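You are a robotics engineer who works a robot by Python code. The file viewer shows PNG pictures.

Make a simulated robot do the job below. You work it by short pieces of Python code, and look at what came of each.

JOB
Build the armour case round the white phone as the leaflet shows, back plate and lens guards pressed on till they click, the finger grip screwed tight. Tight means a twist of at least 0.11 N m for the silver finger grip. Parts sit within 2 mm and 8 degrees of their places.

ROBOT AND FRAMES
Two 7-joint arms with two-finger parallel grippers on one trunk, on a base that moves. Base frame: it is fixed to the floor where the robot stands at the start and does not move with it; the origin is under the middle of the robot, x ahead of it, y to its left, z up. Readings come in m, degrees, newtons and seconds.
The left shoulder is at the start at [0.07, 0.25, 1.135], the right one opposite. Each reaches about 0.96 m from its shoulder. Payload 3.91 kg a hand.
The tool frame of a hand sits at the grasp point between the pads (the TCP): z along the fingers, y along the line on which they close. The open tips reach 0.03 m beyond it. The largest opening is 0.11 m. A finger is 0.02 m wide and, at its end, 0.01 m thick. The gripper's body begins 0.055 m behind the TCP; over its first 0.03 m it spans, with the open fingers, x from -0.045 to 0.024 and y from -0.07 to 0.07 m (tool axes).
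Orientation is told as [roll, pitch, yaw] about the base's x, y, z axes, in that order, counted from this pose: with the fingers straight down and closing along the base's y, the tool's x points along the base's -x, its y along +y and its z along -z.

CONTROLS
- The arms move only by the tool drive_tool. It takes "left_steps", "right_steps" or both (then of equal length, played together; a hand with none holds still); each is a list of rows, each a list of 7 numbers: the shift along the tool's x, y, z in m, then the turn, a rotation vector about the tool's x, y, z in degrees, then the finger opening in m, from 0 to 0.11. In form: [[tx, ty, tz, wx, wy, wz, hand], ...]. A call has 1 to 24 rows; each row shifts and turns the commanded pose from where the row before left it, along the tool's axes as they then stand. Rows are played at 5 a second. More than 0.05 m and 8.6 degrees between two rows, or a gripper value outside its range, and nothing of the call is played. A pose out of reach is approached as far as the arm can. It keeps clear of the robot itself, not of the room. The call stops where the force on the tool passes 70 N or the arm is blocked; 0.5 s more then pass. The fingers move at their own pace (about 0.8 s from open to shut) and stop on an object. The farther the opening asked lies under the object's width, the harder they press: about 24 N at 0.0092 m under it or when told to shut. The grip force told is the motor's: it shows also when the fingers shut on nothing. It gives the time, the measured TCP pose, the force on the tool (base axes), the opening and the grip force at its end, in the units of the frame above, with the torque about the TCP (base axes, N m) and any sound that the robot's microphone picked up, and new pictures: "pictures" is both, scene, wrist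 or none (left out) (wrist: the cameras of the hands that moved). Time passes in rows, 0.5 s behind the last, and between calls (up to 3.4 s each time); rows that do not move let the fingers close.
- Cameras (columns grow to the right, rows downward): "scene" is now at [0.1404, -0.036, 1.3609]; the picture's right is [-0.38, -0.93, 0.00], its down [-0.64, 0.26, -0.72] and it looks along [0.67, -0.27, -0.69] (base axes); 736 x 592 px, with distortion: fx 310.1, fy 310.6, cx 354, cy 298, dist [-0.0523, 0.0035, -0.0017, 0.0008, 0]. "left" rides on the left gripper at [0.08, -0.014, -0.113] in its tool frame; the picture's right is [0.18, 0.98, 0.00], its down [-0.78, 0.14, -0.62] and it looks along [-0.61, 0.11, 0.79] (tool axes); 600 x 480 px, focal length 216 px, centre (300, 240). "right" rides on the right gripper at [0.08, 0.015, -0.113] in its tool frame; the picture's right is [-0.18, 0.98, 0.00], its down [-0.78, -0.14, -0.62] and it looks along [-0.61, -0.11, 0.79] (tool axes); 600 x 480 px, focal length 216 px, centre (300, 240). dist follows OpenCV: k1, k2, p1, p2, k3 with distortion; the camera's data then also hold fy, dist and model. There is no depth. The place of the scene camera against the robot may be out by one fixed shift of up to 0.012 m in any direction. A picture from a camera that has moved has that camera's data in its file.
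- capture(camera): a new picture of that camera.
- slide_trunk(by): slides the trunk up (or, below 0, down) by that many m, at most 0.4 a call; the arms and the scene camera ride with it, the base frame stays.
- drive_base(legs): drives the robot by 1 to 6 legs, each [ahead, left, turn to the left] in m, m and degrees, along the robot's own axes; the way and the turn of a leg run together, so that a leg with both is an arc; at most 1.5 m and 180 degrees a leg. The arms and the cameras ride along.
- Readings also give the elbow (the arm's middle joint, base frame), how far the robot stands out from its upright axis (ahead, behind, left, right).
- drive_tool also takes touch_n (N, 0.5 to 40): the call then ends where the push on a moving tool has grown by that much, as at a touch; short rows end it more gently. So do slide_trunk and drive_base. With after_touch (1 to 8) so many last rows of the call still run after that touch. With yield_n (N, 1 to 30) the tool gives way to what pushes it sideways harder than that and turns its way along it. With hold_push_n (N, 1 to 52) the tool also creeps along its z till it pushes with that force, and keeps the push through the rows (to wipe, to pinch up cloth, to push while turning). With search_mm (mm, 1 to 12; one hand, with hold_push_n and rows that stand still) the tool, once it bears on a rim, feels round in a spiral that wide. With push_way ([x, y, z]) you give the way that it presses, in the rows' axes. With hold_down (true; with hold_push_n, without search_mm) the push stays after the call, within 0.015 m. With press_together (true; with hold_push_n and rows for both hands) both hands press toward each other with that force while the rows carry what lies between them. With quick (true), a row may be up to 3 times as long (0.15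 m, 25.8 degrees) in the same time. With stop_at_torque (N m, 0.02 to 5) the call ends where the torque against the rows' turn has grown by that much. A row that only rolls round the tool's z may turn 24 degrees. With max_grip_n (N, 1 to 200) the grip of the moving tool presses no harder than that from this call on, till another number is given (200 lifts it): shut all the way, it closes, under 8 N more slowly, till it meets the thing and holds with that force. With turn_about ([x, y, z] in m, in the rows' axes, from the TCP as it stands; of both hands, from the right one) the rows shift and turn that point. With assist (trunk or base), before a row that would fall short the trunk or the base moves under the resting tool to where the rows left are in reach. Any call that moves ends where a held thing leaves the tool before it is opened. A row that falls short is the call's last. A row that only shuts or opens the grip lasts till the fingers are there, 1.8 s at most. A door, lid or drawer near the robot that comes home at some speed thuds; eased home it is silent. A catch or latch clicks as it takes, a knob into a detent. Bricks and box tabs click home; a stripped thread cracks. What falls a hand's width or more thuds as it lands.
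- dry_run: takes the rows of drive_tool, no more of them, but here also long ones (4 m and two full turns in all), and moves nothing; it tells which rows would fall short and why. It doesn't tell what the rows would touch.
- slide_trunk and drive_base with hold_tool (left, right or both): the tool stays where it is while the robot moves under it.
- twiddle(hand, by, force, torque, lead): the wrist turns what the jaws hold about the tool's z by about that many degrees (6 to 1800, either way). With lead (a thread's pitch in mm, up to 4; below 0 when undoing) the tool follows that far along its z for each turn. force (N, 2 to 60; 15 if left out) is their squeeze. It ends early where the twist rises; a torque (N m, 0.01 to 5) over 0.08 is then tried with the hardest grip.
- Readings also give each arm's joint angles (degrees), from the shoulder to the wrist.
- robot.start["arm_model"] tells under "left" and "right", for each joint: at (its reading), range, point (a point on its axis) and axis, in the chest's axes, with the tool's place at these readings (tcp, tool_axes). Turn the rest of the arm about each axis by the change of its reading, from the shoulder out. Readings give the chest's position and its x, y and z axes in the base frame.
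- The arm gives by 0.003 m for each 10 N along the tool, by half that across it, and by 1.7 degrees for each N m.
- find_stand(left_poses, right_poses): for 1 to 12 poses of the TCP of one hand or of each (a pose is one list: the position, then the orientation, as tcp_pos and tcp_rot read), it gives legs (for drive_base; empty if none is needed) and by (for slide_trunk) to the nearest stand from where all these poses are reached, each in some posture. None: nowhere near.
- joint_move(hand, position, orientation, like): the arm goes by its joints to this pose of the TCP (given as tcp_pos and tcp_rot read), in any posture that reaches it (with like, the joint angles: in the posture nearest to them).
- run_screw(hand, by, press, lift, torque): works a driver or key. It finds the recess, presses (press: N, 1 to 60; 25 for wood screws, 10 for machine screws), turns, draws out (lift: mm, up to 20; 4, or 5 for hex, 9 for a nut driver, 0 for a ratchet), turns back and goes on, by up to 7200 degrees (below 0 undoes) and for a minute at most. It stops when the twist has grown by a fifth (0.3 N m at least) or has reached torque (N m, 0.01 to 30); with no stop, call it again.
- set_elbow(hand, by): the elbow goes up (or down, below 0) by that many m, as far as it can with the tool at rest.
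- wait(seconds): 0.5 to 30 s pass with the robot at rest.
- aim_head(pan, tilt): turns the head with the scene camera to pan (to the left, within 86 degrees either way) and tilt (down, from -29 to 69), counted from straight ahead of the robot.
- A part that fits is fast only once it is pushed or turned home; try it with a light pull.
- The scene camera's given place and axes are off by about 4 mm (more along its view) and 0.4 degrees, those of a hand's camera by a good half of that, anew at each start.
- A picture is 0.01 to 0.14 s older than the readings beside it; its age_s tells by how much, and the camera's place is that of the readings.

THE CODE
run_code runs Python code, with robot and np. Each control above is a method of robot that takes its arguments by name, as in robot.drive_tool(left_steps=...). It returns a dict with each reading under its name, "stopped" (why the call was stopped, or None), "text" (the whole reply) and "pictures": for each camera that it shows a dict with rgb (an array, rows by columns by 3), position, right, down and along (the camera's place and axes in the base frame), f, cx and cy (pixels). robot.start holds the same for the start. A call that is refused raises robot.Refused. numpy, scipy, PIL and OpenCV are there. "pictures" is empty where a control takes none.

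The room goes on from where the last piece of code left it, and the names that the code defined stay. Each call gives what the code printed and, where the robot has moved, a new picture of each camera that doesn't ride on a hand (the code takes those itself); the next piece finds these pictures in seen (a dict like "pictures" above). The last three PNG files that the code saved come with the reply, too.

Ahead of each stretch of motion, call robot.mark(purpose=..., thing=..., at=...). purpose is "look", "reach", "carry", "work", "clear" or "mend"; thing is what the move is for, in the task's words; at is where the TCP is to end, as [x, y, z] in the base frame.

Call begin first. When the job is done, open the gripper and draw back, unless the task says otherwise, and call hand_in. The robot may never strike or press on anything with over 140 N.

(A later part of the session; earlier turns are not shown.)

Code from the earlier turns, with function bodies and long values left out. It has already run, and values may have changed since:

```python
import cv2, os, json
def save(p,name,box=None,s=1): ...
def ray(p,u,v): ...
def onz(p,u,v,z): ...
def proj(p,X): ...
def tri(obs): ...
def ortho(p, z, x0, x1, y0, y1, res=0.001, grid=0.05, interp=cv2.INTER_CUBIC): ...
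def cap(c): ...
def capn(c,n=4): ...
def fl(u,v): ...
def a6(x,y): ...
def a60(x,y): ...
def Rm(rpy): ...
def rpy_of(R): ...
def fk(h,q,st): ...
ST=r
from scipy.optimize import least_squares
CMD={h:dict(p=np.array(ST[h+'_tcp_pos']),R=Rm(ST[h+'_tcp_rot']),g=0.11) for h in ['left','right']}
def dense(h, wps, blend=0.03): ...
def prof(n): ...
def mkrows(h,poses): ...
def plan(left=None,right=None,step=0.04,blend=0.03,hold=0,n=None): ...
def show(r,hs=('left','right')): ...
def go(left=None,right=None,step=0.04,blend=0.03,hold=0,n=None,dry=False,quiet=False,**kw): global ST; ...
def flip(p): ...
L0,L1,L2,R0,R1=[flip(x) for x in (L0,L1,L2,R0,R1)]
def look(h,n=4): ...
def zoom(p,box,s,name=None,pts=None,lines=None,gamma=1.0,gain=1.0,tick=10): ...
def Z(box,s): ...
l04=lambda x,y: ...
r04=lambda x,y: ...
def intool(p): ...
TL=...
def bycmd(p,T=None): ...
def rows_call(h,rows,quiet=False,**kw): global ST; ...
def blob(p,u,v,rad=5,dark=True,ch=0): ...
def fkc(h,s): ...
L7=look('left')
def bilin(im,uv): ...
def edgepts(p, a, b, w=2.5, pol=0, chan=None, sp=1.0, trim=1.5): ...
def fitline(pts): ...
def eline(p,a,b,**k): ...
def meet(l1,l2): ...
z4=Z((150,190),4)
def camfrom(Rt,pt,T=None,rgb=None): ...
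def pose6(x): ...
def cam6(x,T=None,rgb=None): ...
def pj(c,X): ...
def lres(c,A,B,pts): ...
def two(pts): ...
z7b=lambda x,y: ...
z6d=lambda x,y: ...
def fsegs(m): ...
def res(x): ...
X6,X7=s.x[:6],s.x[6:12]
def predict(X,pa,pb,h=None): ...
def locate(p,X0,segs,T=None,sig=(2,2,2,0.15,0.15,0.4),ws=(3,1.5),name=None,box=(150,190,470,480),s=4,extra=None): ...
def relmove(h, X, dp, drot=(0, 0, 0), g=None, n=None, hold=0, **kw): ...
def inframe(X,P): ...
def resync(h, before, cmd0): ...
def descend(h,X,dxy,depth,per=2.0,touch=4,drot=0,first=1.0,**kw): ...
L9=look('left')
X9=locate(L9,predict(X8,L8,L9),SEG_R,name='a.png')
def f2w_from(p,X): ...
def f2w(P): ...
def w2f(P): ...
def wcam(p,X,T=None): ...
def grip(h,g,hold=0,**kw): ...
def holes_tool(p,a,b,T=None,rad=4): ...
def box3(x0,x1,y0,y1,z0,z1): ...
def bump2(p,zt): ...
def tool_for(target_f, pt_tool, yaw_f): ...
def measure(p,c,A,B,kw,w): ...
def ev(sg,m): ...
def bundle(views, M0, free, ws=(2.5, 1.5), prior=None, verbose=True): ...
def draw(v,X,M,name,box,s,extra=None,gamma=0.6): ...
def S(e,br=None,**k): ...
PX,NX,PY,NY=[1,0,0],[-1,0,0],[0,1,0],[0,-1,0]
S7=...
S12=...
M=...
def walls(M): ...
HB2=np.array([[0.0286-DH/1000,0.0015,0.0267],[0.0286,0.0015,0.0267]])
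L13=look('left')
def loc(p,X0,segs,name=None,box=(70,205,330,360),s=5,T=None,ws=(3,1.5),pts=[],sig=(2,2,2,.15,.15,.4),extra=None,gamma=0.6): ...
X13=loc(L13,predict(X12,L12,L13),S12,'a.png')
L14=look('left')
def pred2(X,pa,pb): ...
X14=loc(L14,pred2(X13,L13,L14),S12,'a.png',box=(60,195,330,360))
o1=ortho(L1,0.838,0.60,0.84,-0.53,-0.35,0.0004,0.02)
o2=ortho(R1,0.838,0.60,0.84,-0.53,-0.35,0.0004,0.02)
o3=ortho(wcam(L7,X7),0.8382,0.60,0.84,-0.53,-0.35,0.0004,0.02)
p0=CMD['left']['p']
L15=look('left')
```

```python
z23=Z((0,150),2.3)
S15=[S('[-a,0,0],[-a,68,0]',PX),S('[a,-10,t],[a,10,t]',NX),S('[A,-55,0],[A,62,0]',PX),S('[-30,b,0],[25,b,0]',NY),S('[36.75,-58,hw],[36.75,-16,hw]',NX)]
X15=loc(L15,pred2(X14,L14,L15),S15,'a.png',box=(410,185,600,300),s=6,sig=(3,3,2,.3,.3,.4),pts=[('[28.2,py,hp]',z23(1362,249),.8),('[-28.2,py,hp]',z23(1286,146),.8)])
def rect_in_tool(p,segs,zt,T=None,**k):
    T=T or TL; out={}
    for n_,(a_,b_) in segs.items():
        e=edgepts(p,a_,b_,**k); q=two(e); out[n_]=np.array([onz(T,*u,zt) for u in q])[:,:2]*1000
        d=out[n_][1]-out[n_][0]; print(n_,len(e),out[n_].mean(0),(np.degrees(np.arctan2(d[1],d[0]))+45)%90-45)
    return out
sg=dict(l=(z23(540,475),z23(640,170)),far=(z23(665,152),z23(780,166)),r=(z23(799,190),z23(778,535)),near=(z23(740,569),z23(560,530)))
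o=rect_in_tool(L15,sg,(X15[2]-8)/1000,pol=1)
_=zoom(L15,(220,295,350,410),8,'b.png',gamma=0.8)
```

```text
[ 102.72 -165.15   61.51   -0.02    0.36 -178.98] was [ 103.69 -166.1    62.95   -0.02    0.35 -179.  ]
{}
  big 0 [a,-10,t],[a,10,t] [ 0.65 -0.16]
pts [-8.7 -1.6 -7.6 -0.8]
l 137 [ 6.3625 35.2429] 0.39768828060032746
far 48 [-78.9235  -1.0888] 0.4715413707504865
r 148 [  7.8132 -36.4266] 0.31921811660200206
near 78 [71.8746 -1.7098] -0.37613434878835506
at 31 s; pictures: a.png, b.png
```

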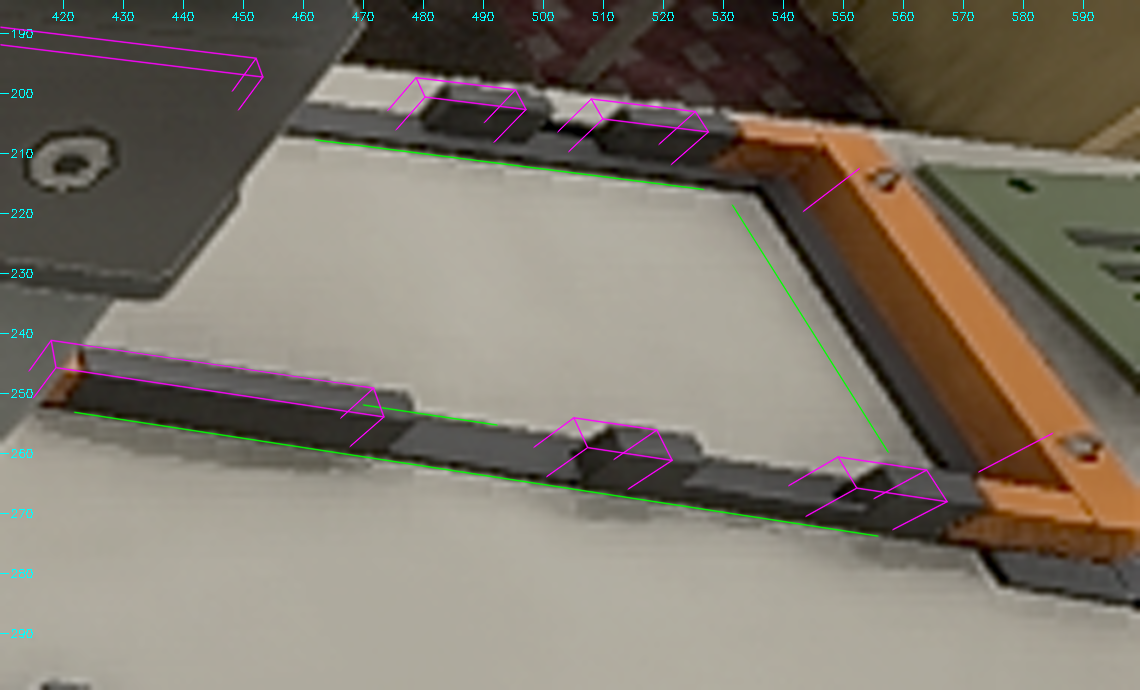

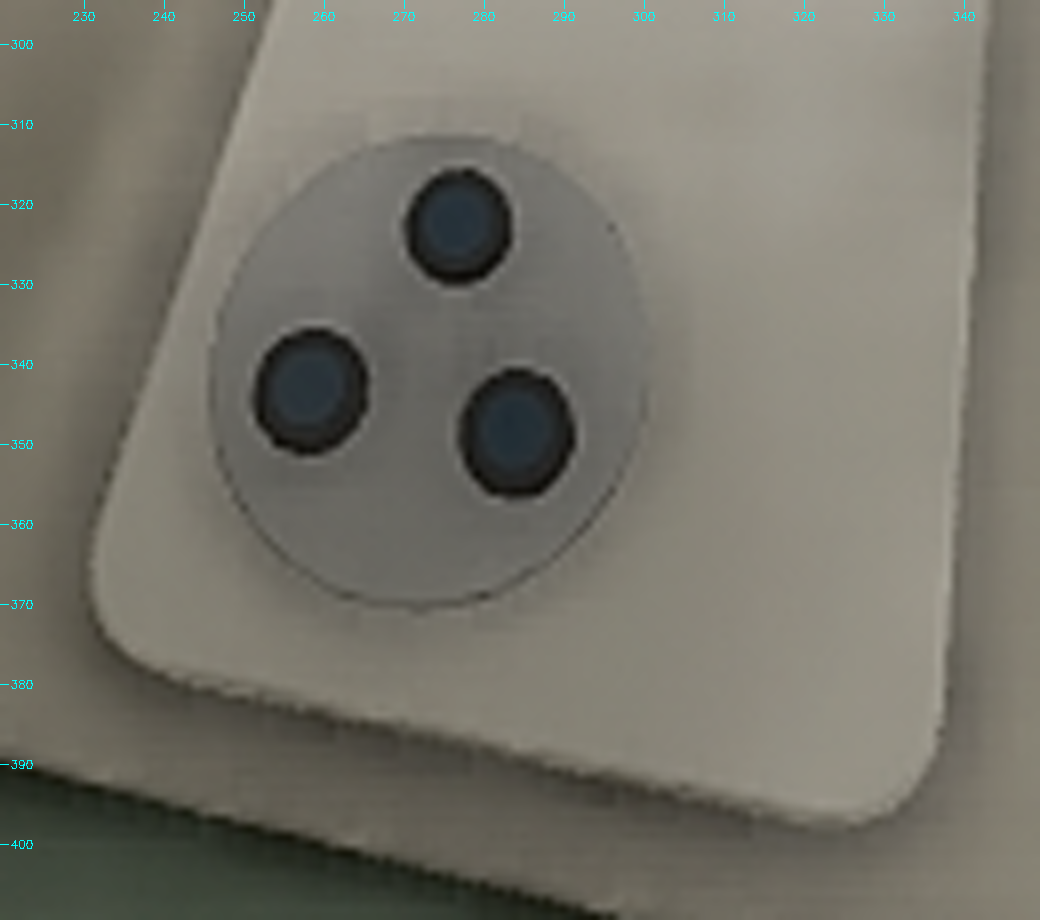

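```python
z15=Z((410,185),6)
P15=[('[28.2,py,hp]',z15(1090,443),.6),('[-28.2,py,hp]',z15(889,176),.6),('[-a,b,0]',z15(757,195),.5),('[36.75,f1,hw]',z15(412,394),.5),('[36.75,f3,hw]',z15(695,436),.5),('[-A,-f1,hw]',z15(444,84),.5)]
Xi=loc(L15,pred2(X14,L14,L15),[],pts=P15,sig=(8,8,3,.3,.3,.4))
X15=loc(L15,Xi,S15,'a.png',box=(410,185,600,300),s=6,sig=(3,3,2,.3,.3,.4),pts=P15)
print(w2f(L15['st']['left_tcp_pos']),w2f(L14['st']['left_tcp_pos']),X14)
o=rect_in_tool(L15,sg,(X15[2]-8)/1000,pol=1)
```

```text
[ 103.17 -171.39   62.33   -0.04    0.32 -179.02] was [ 103.69 -166.1    62.95   -0.02    0.35 -179.  ]
{}
pts [ 0.1 -0.9  0.6 -0.4 -0.9  1.  -0.3  0.2 -0.1  0.2  0.7 -0.2]
[ 102.85 -170.82   61.81    0.01    0.38 -179.  ] was [ 103.17 -171.39   62.33   -0.04    0.32 -179.02]
{}
pts [ 1.  -1.3  1.4 -1.1 -0.2  0.2 -0.3 -0.3  0.3 -0.2  1.  -1. ]
[  99.8039 -167.9606   61.8066] [-3.4276 81.6367 36.5066] [   0.0366   83.3454   37.6911    0.3131    0.376  -179.7445]
l 137 [ 6.2283 35.3326] 0.39768828060033456
far 48 [-79.2132  -1.0653] 0.4715413707504581
r 148 [  7.6816 -36.4675] 0.31921811660200206
near 78 [71.8598 -1.6874] -0.37613434878835506
at 31 s; pictures: a.png
```

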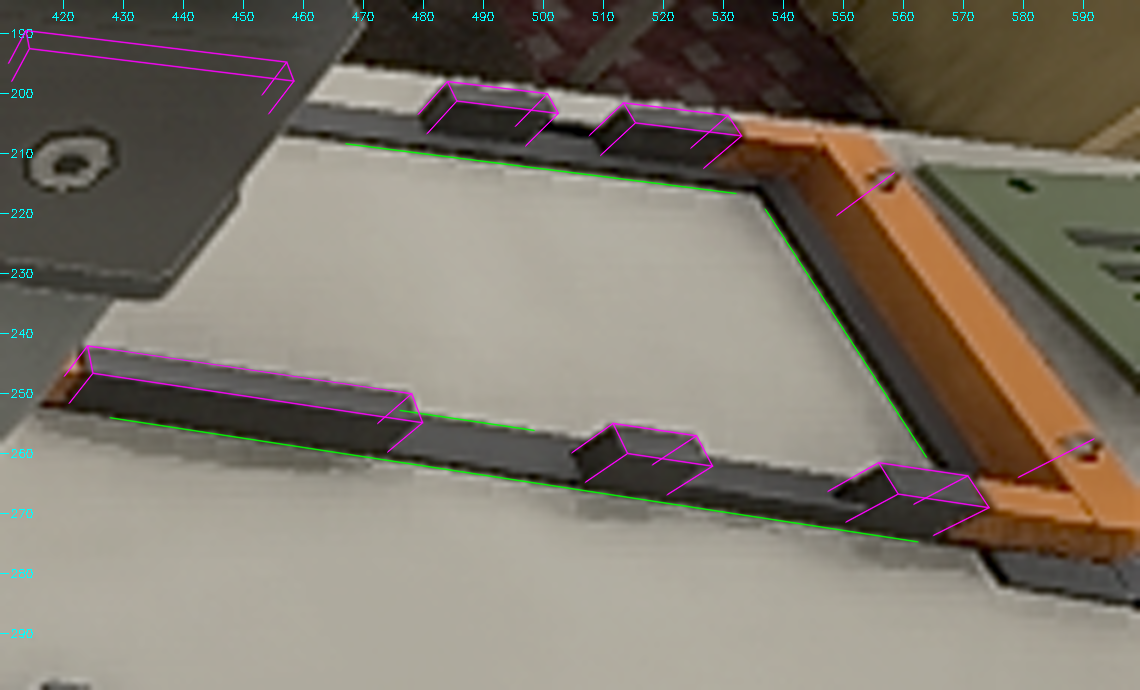

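```python
before=ST;c0=dict(CMD['left'])
r=rows_call('left',[[-0.0012,-0.0007,0.007,0,0,0.15,0.092],[-0.0018,-0.001,0.011,0,0,0.2,0.089],[-0.0007,-0.0003,0.006,0,0,0,0.086],[0,0,0.0025,0,0,0,0.086]])
L16=look('left')
X16=pred2(X15,L15,L16); print(X16)
PH=dict(w=35.9,l=75.5)
def phone_segs(y0=-45,y1=62): return [S(f'[pw,{y0},pz],[pw,{y1},pz]',NX),S(f'[-pw,{y0},pz],[-pw,{y1},pz]',PX),S('[-24,pl,pz],[24,pl,pz]',NY)]
_=zoom(L16,(170,190,430,420),4,'a.png',gamma=0.8)
z15b=Z((220,295),8)
def ellipse_pts(p,u,v,rad,w=2.5,pol=1,chan=None,a0=0,a1=360):
    im=p['rgb'].astype(np.float32); im=im.mean(2) if chan is None else im@np.array(chan,np.float32)
    for it in range(3):
        th=np.radians(np.arange(a0,a1,6)); d=np.stack([np.cos(th),np.sin(th)],1); rs=np.arange(rad-w,rad+w,0.1)
        P=np.array([u,v])+d[:,None,:]*rs[None,:,None]
        g=(bilin(im,P+0.7*d[:,None,:])-bilin(im,P-0.7*d[:,None,:]))*pol; k=g.argmax(1); ok=(k>0)&(k<len(rs)-1); e=P[np.arange(len(th)),k][ok]
        if a1-a0==360: (u,v),ax,_=cv2.fitEllipse(e.astype(np.float32))
    return e
def circ_on(c,e,z):
    X=np.array([onz(c,*q,z) for q in e])[:,:2]*1000
    so=least_squares(lambda x:np.hypot(*(X-x[:2]).T)-x[2],np.r_[X.mean(0),5],loss='soft_l1',f_scale=0.1); return np.r_[so.x,np.std(so.fun)]
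LENS15=[circ_on(TL,ellipse_pts(L15,*z15b(*q),7.3),(X15[2]-12)/1000) for q in [(459,227),(311,391),(517,433)]]; print(LENS15)
```

```text
t 32.2 stopped: None
left [0.733, -0.4075, 0.8636] [0.2, 0.0, 177.1] F [-0.9, -0.6, 0.1] M [-0.01, 0.02, 0.03] gap 0.0854 grip 0.1 | cmd [ 0.7309 -0.4073  0.8615]
  > left joints allow a turn about the tool's z of: [60.0, -280.0]
[  99.0545 -168.02     34.4047    0.4222    0.2596 -179.5181]
[array([34.073 , 10.8194,  5.0856,  0.1537]), array([49.882 , 20.1264,  5.1019,  0.117 ]), array([49.9765,  1.7898,  5.0602,  0.1051])]
at 32 s; pictures: scene, a.png
```

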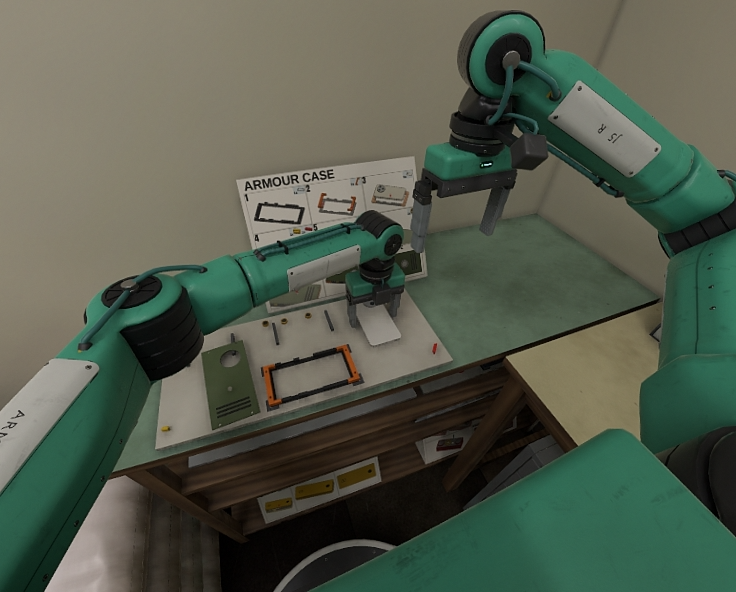

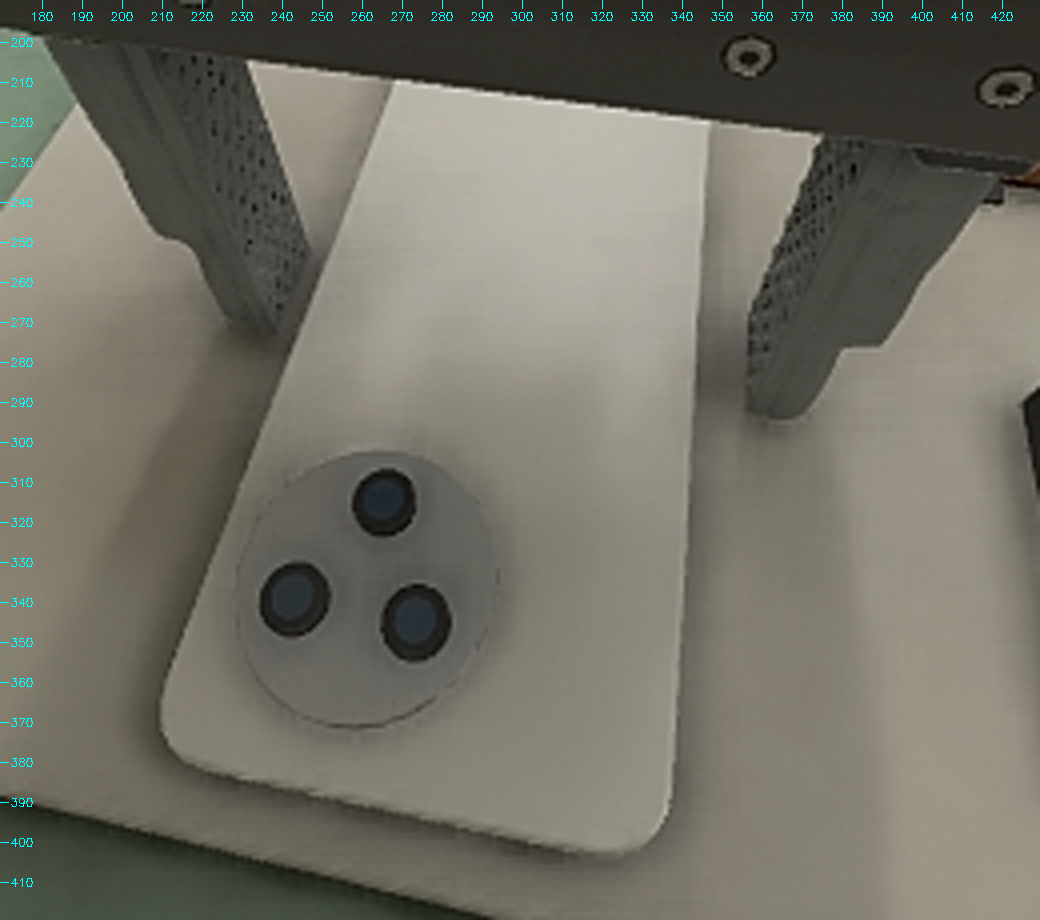

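```python
sg16=dict(l=(z4(170,672),z4(390,88)),r=(z4(710,130),z4(672,790)),near=(z4(600,853),z4(220,773)))
o=rect_in_tool(L16,sg16,(X16[2]-8)/1000,pol=1)
r=grip('left',0.05,hold=1,max_grip_n=35)
L17=look('left')
_=zoom(L17,(170,190,430,420),4,'a.png',gamma=0.8)
```

```text
l 88 [11.7973 53.7273] -4.286548787021147
r 80 [ 15.6669 -19.1976] -3.9260830541101654
Traceback (most recent call last):
  File "code37", line 3, in <module>
    o=rect_in_tool(L16,sg16,(X16[2]-8)/1000,pol=1)
  File "code34", line 8, in rect_in_tool
    e=edgepts(p,a_,b_,**k); q=two(e); out[n_]=np.array([onz(T,*u,zt) for u in q])[:,:2]*1000
                              ~~~^^^
  File "code20", line 16, in two
    l_=fitline(pts); n=l_[:2]; q=pts-np.outer(pts@n+l_[2],n); t=np.array([-n[1],n[0]]); s=q@t; c=q.mean(0); return np.array([c-t*s.std(),c+t*s.std()])
  File "code19", line 23, in fitline
    c=(pts*w[:,None]).sum(0)/w.sum(); _,_,V=np.linalg.svd((pts-c)*np.sqrt(w)[:,None],full_matrices=False); n=V[1]; e=(pts-c)@n; w=1/(1+(e/0.3)**2)
                                                                                                             ~^^^
IndexError: index 1 is out of bounds for axis 0 with size 1
at 32 s; pictures: none, as the robot has not moved
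```

```python
z16=Z((170,190),4)
sg16=dict(l=(z16(170,672),z16(390,88)),r=(z16(710,130),z16(672,790)),near=(z16(600,853),z16(220,773)))
o=rect_in_tool(L16,sg16,(X16[2]-8)/1000,pol=1)
r=grip('left',0.05,hold=1,max_grip_n=35)
L17=look('left')
_=zoom(L17,(170,190,430,420),4,'a.png',gamma=0.8)
```

```text
l 154 [15.4979 39.3195] 0.0572701769984576
r 163 [ 16.835  -32.5421] -0.25098892502066406
near 95 [76.3615  1.2441] -0.04846383460886727
t 33.0 stopped: None
left [0.7334, -0.4071, 0.8633] [0.5, 0.4, 177.2] F [-1.0, 0.0, 0.1] M [-0.01, -0.07, 0.0] gap 0.0716 grip 24.2 | cmd [ 0.7309 -0.4073  0.8615]
  > left_mean force: [-0.56, -0.16, -0.26]
  > right_mean force: [0.07, 0.05, -0.22]
  > left joints allow a turn about the tool's z of: [60.0, -280.0]
at 33 s; pictures: scene, a.png
```

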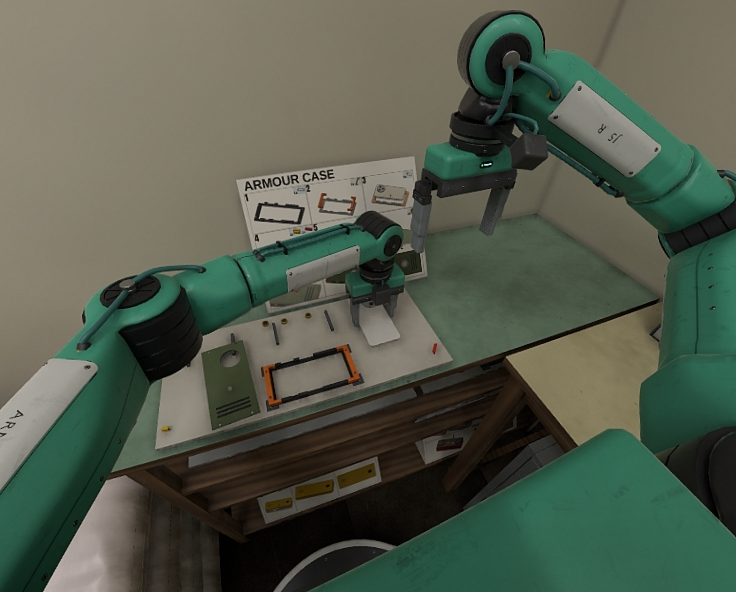

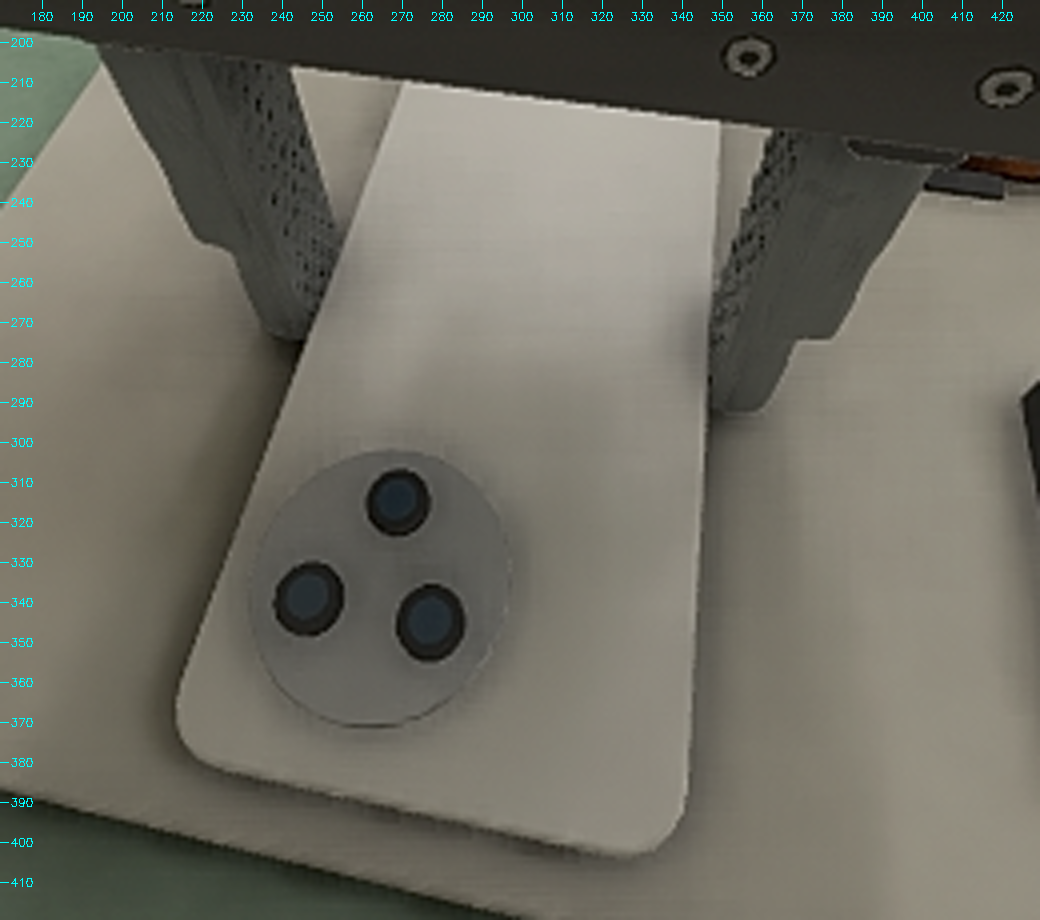

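```python
def reanchor(h,X):
    # keep my book of the commanded pose near the measured one
    CMD[h]['p']=np.r_[np.array(ST[h+'_tcp_pos'])[:2]*0.5+CMD[h]['p'][:2]*0.5,CMD[h]['p'][2]]
pw_,rw=tool_for([0,0,30],[0.0008,0.0011,0.0264],-90); print(pw_,rw)
robot.mark(purpose='carry',thing='white phone',at=[float(pw_[0]),float(pw_[1]),0.866])
p0=CMD['left']['p']
r=go(left=[([p0[0],p0[1],0.895],None),(pw_,rw)],blend=0.015,step=0.035)
L18=look('left')
_=zoom(L18,(170,190,430,440),4.5,'a.png',gamma=0.65)
```

```text
[ 0.6451 -0.2373  0.8866] [0, 0, np.float64(-93.47788286581118)]
t 36.6 stopped: None
left [0.6455, -0.2378, 0.8881] [0.2, -0.3, -93.1] F [-0.7, -0.7, -1.3] M [-0.03, 0.03, 0.03] gap 0.0716 grip 23.7 | cmd [ 0.6451 -0.2373  0.8866]
  > left joints allow a turn about the tool's z of: [170.0, -180.0]
at 37 s; pictures: scene, a.png
```

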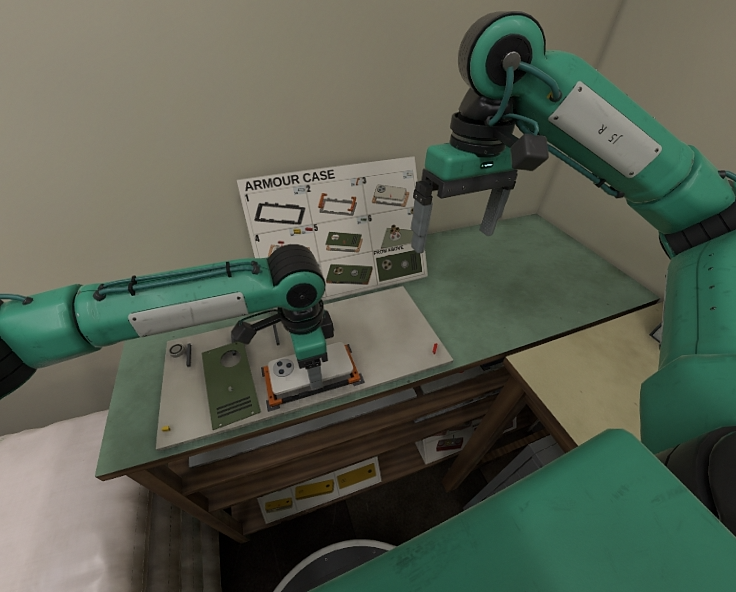

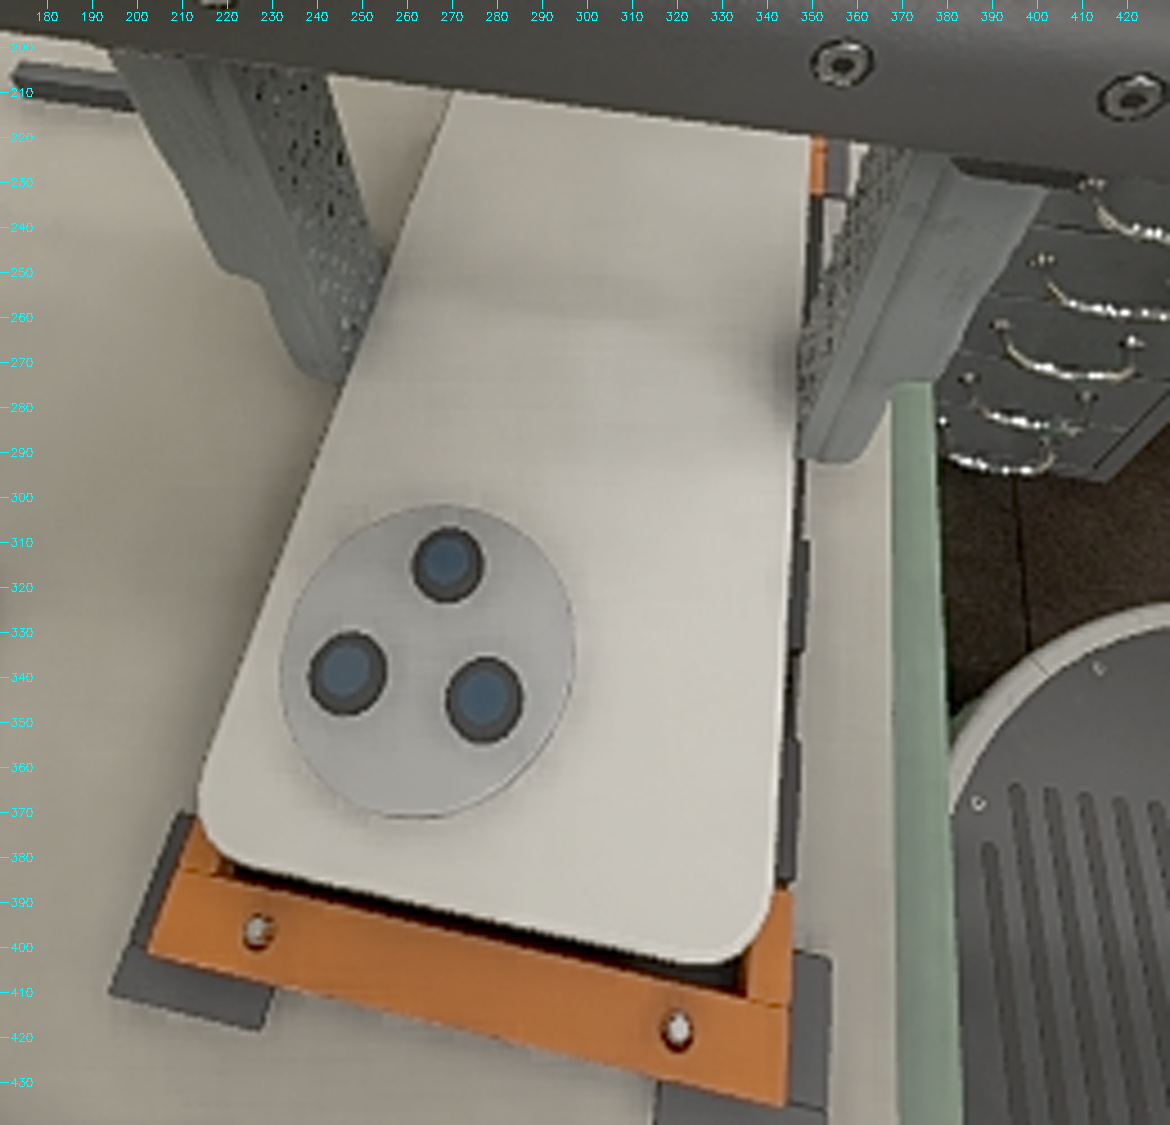

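```python
z18=Z((170,190),4.5)
OR=[1,0,-1]
M.update(bi=75.7,bo=85.7,bl=42.25,bx=0,bz=10.0,ei=36.75,kx3=48.7,jx=0,jy=0)
S18=[S('[-33,bi,bz],[33,bi,bz]',PY,chan=OR),S('[-40,bo,bz],[40,bo,bz]',NY,chan=OR),S('[bx-bl,64,bz],[bx-bl,85,bz]',PX,chan=OR),S('[bx+bl,72,bz],[bx+bl,85,bz]',NX,chan=OR),
     S('[-A,45,hw],[-A,62,hw]',NX),S('[-A,15,hw],[-A,31,hw]',NX),S('[-A,-60,hw],[-A,-42,hw]',NX),
     S('[jx+kx,72,kh],[jx+kx,91,kh]',PX),S('[28,jy+ky,kh],[47,jy+ky,kh]',PY),S('[jx-kx,72,kh],[jx-kx,91,kh]',NX),S('[-28,jy+ky3,kh],[-47,jy+ky3,kh]',PY)]
P18=[('[28.2,py,hp-0.7]',z18(256,929),.4),('[-28.2,py,hp-0.7]',z18(679,1029),.4)]
X18=np.r_[w2f(L18['st']['left_tcp_pos']),0.4,0.0,-89.65]
Xi=loc(L18,X18,[],pts=P18,sig=(3,3,2,.2,.2,.4))
v=dict(p=L18,X=Xi,segs=S18,pts=P18,sig=(2,2,2,.15,.15,.4))
Xs,M=bundle([v],M,dict(bi=.7,bo=.7,bl=.2,bx=.4,jx=.5,jy=.5),ws=(3,2,1.5)); X18=Xs[0]
_=draw(v,X18,M,'a.png',(180,290,380,460),6,extra=walls(M))
def phone_in(p,X,W=71.8):
    sg=dict(l=(z18(205,770),z18(450,100)),r=(z18(809,150),z18(776,880)),near=(z18(690,961),z18(250,868)))
    zt=0.0264
    for it in range(2):
        o={k:np.array([onz(TL,*u,zt) for u in two(edgepts(p,*v,pol=1))]) for k,v in sg.items()}
        w=(o['l'][:,1].mean()-o['r'][:,1].mean())*1000; zt=(zt+0.113)*W/w-0.113
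    print('zt',zt)
    for k in o: print(k,(o[k]*1000).round(2).tolist(),'-> frame',inframe(X,o[k]).round(2).tolist())
    return o
o=phone_in(L18,X18)
```

```text
[ -1.28  -1.28  58.15   0.4    0.   -89.7 ] was [ -0.69  -1.25  57.91   0.4    0.   -89.65]
{}
pts [-0.  -0.1  0.   0.1]
[ -1.38  -1.33  58.1    0.35   0.08 -89.83] was [ -1.28  -1.28  58.15   0.4    0.   -89.7 ]
{'bi': (76.18, 0.14), 'bo': (85.89, 0.14), 'bl': (42.26, 0.07), 'bx': (0.21, 0.1), 'jx': (-0.16, 0.11), 'jy': (-0.96, 0.15)}
pts [ 0.1  0.2  0.2 -0.3]
zt 0.02585019482842653
l [[49.76, 36.97, 25.85], [-16.4, 37.11, 25.85]] -> frame [[35.6, 48.58, 32.54], [35.94, -17.58, 32.45]]
r [[-13.4, -34.82, 25.85], [52.02, -34.7, 25.85]] -> frame [[-36.0, -14.8, 32.02], [-36.08, 50.63, 32.1]]
near [[76.0, 14.74, 25.85], [76.01, -14.8, 25.85]] -> frame [[13.29, 74.75, 32.44], [-16.25, 74.68, 32.26]]
at 37 s; pictures: a.png
```

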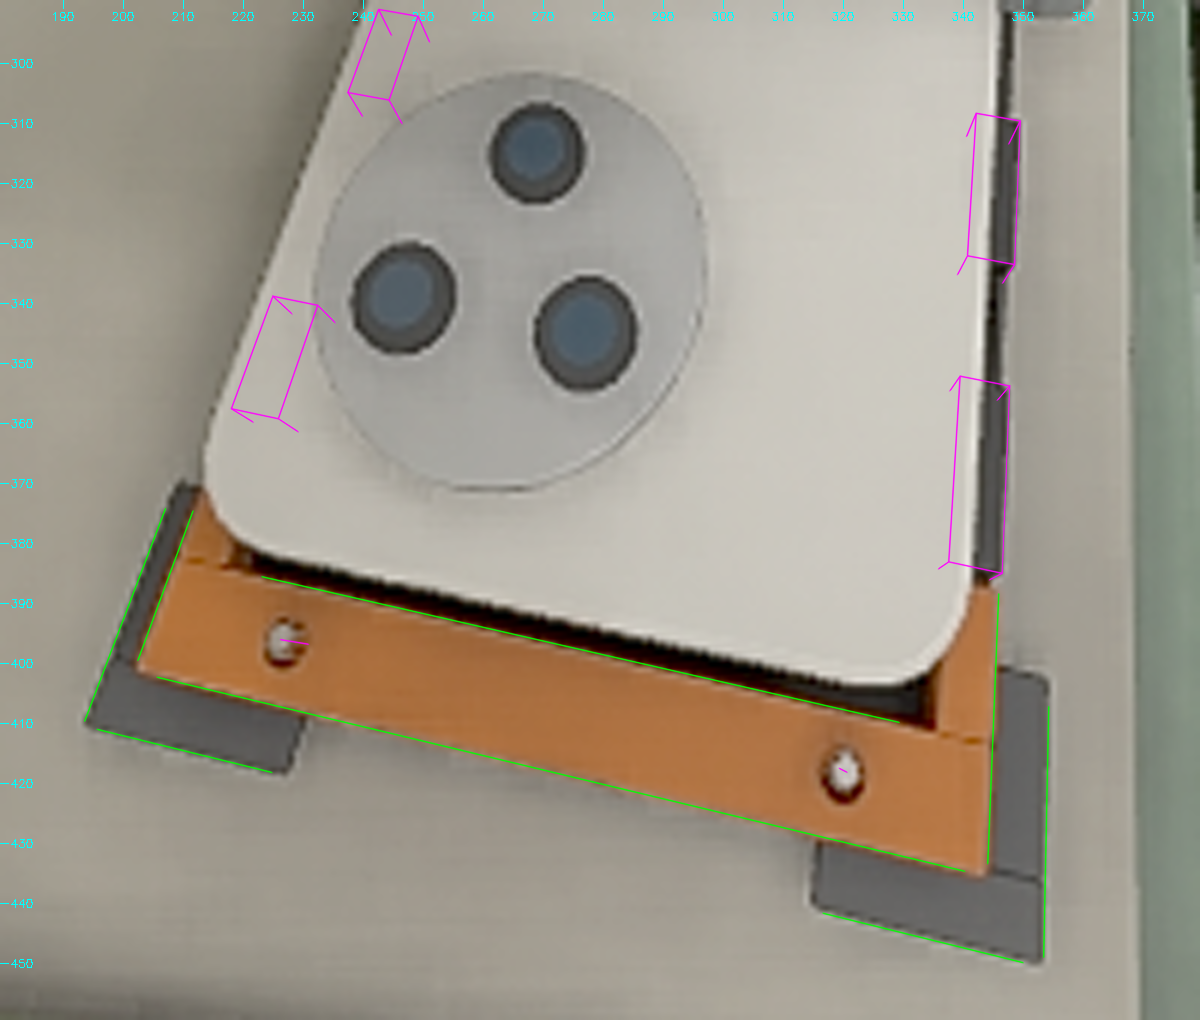

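```python
r=relmove('left',X18,[0.15,0.7,-11.5],[0,0,-0.18],n=3)
L19=look('left')
X19=loc(L19,pred2(X18,L18,L19),S18,'a.png',box=(170,290,380,470),s=6)
o=phone_in(L19,X19)
```

```text
t 37.5 stopped: None
left [0.6459, -0.2361, 0.8772] [0.2, -0.2, -93.2] F [-0.4, 0.3, -1.9] M [-0.01, 0.04, -0.02] gap 0.0716 grip 23.6 | cmd [ 0.6452 -0.2366  0.8751]
  > left joints allow a turn about the tool's z of: [170.0, -180.0]
[ -0.94  -0.42  46.15   0.23   0.19 -89.95] was [ -1.11  -0.16  46.64   0.33   0.06 -89.85]
{}
zt 0.025664501487474303
l [[49.79, 36.96, 25.66], [-16.3, 37.16, 25.66]] -> frame [[36.08, 49.49, 20.8], [36.33, -16.61, 20.58]]
r [[-13.21, -34.82, 25.66], [52.22, -34.67, 25.66]] -> frame [[-35.64, -13.58, 20.3], [-35.55, 51.86, 20.52]]
near [[75.96, 14.71, 25.66], [76.01, -14.79, 25.66]] -> frame [[13.81, 75.64, 20.79], [-15.69, 75.66, 20.67]]
at 38 s; pictures: scene, a.png
```

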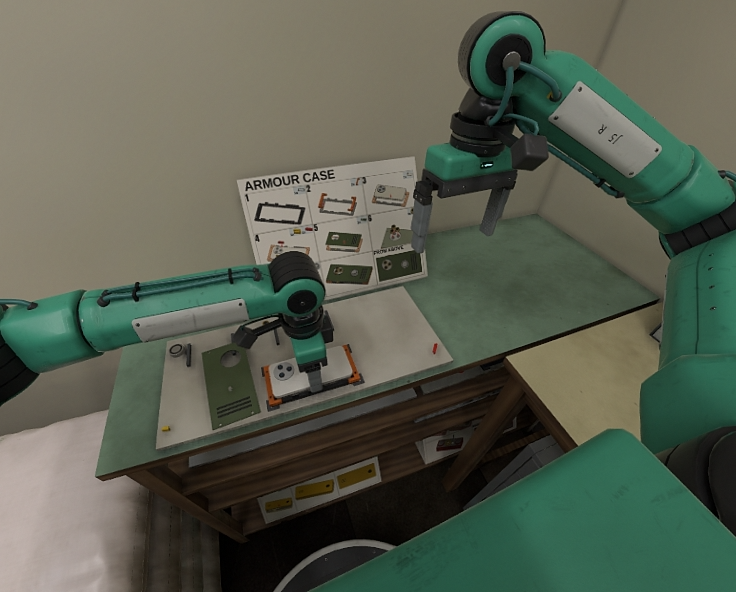

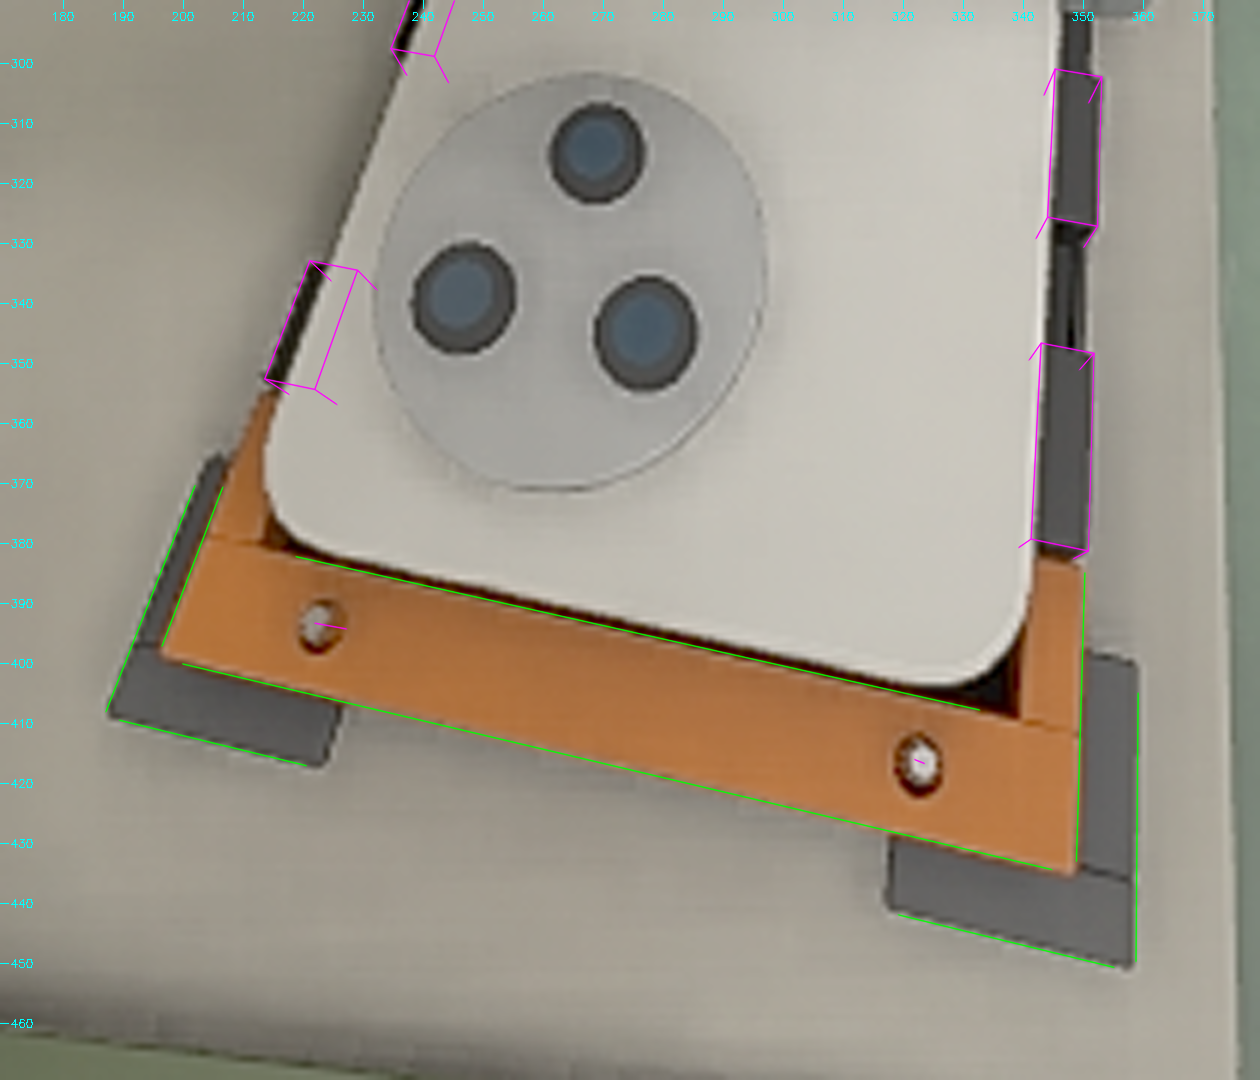

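```python
r=descend('left',X19,[-0.3,-0.15],12.5,per=1.5,touch=5,first=0.5)
L20=look('left')
X20=loc(L20,pred2(X19,L19,L20),S18[1:],'a.png',box=(170,200,380,470),s=4.5)
o=phone_in(L20,X20)
```

```text
t 39.2 stopped: stopped in row 6 (left hand): the force on the tool changed by as much as was asked; the commanded pose now lies on the row's line, as far along as the tool got
left [0.6453, -0.2384, 0.8752] [0.4, 0.0, -93.4] F [0.0, -0.6, -1.8] M [0.02, 0.03, 0.0] gap 0.0716 grip 24.6 | cmd [ 0.6452 -0.2366  0.8751]
  > left joints allow a turn about the tool's z of: [170.0, -180.0]
  > stopped in row 6 (left hand): the force on the tool changed by as much as was asked; the commanded pose now lies on the row's line, as far along as the tool got
[ -0.79  -1.45  44.08   0.42   0.57 -90.07] was [ -1.11  -1.48  44.09   0.48   0.58 -90.1 ]
{}
zt 0.025581637840630625
l [[-16.0, 37.16, 25.58], [50.26, 36.97, 25.58]] -> frame [[36.54, -17.24, 18.61], [36.43, 49.01, 19.27]]
r [[-13.3, -34.8, 25.58], [51.92, -34.66, 25.58]] -> frame [[-35.42, -14.46, 18.11], [-35.2, 50.76, 18.76]]
near [[75.97, 14.69, 25.58], [76.0, -14.8, 25.58]] -> frame [[14.17, 74.75, 19.36], [-15.31, 74.82, 19.15]]
at 39 s; pictures: scene, a.png
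```

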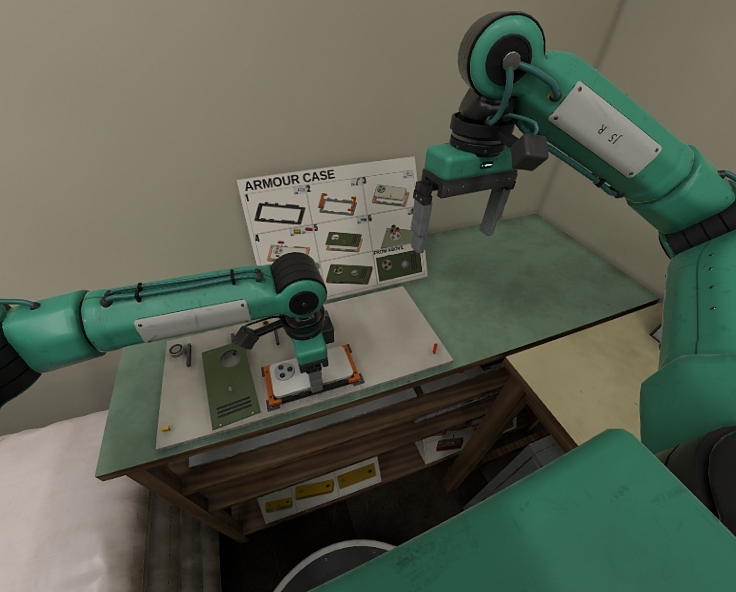

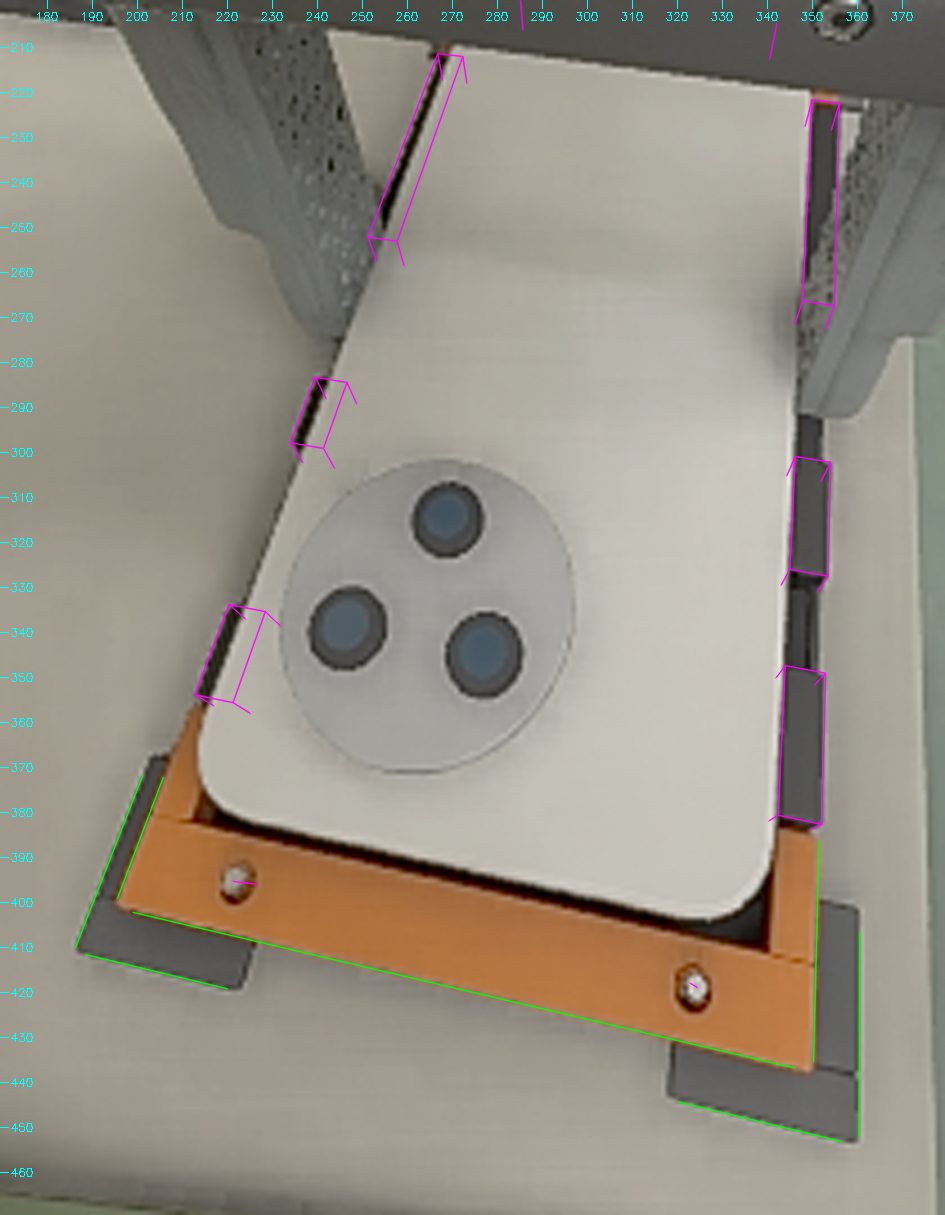

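```python
def line_on(p,c,a_,b_,z,**k):
    q=two(edgepts(p,a_,b_,**k)); return np.array([onz(c,*u,z/1000) for u in q]).round(5)*1000
def probe(p,X,A_,B_,br=None,T=None,w=1.8,**k):
    c=cam6(X,T); kw=dict(k)
    if br is not None: kw['bright']=br
    e=measure(p,c,A_,B_,kw,w)
    if len(e)<3: return None
    return (np.array([onz(c,*u,A_[2]/1000) for u in two(e)])*1000).round(2).tolist()
for p,X in [(L19,X19),(L20,X20)]:
    print('ears',probe(p,X,[-36.4,72.5,10],[-36.4,76,10],NX,chan=OR),probe(p,X,[36.6,73,10],[36.6,76,10],PX,chan=OR))
X9=loc(L9,X9,S7); X7=loc(L7,X7,S7)
for p,X in [(L7,X7),(L9,X9)]:
    print('walls',probe(p,X,[-36.6,-55,10.4],[-36.6,-16,10.4],NX),probe(p,X,[36.6,-55,10.4],[36.6,-16,10.4],PX),probe(p,X,[36.6,15,10.4],[36.6,25,10.4],PX))
print('right bumper',probe(L9,X9,[-30,-76,2.1],[30,-76,2.1],NY,chan=OR),probe(L9,X9,[-30,-86,10],[30,-86,10],PY,chan=OR))
print('right bumper',probe(L13,X13,[-30,-76,2.1],[25,-76,2.1],NY,chan=OR),probe(L13,X13,[-30,-86,10],[25,-86,10],PY,chan=OR))
R2=look('right'); P2=look('scene')
i1=zoom(R2,(90,300,240,400),7,gamma=0.7); i2=zoom(P2,(250,325,375,425),7,gamma=0.7)
save(i1,'a.png'); save(i2,'b.png')
_=zoom(L20,(185,345,370,440),7,'c.png',gamma=0.6)
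```

```text
ears [[-36.48, 73.35, 10.0], [-36.55, 75.0, 10.0]] [[36.94, 75.1, 10.0], [36.93, 73.74, 10.0]]
ears [[-36.45, 73.34, 10.0], [-36.5, 74.96, 10.0]] [[36.92, 73.73, 10.0], [36.91, 75.07, 10.0]]
[ -1.14 -73.95  36.27   0.5    0.2  -90.  ] was [ -1.12 -74.02  35.87   0.5    0.2  -90.01]
{}
[ -0.32 -73.53  60.52   0.36   0.08 -89.36] was [ -0.34 -73.53  60.12   0.36   0.03 -89.41]
{}
walls [[-35.72, -45.03, 10.4], [-36.8, -23.51, 10.4]] [[36.61, -23.8, 10.4], [36.63, -45.36, 10.4]] [[36.61, 22.39, 10.4], [36.61, 17.36, 10.4]]
walls [[-37.01, -22.17, 10.4], [-37.04, -44.17, 10.4]] [[36.59, -23.77, 10.4], [36.63, -44.81, 10.4]] [[36.63, 22.6, 10.4], [36.63, 17.37, 10.4]]
right bumper [[-17.44, -75.65, 2.1], [15.79, -75.75, 2.1]] [[-17.29, -85.21, 10.0], [16.32, -85.3, 10.0]]
right bumper [[13.93, -76.07, 2.1], [-16.35, -76.04, 2.1]] [[-15.97, -85.46, 10.0], [14.47, -85.48, 10.0]]
at 39 s; pictures: a.png, b.png, c.png
```

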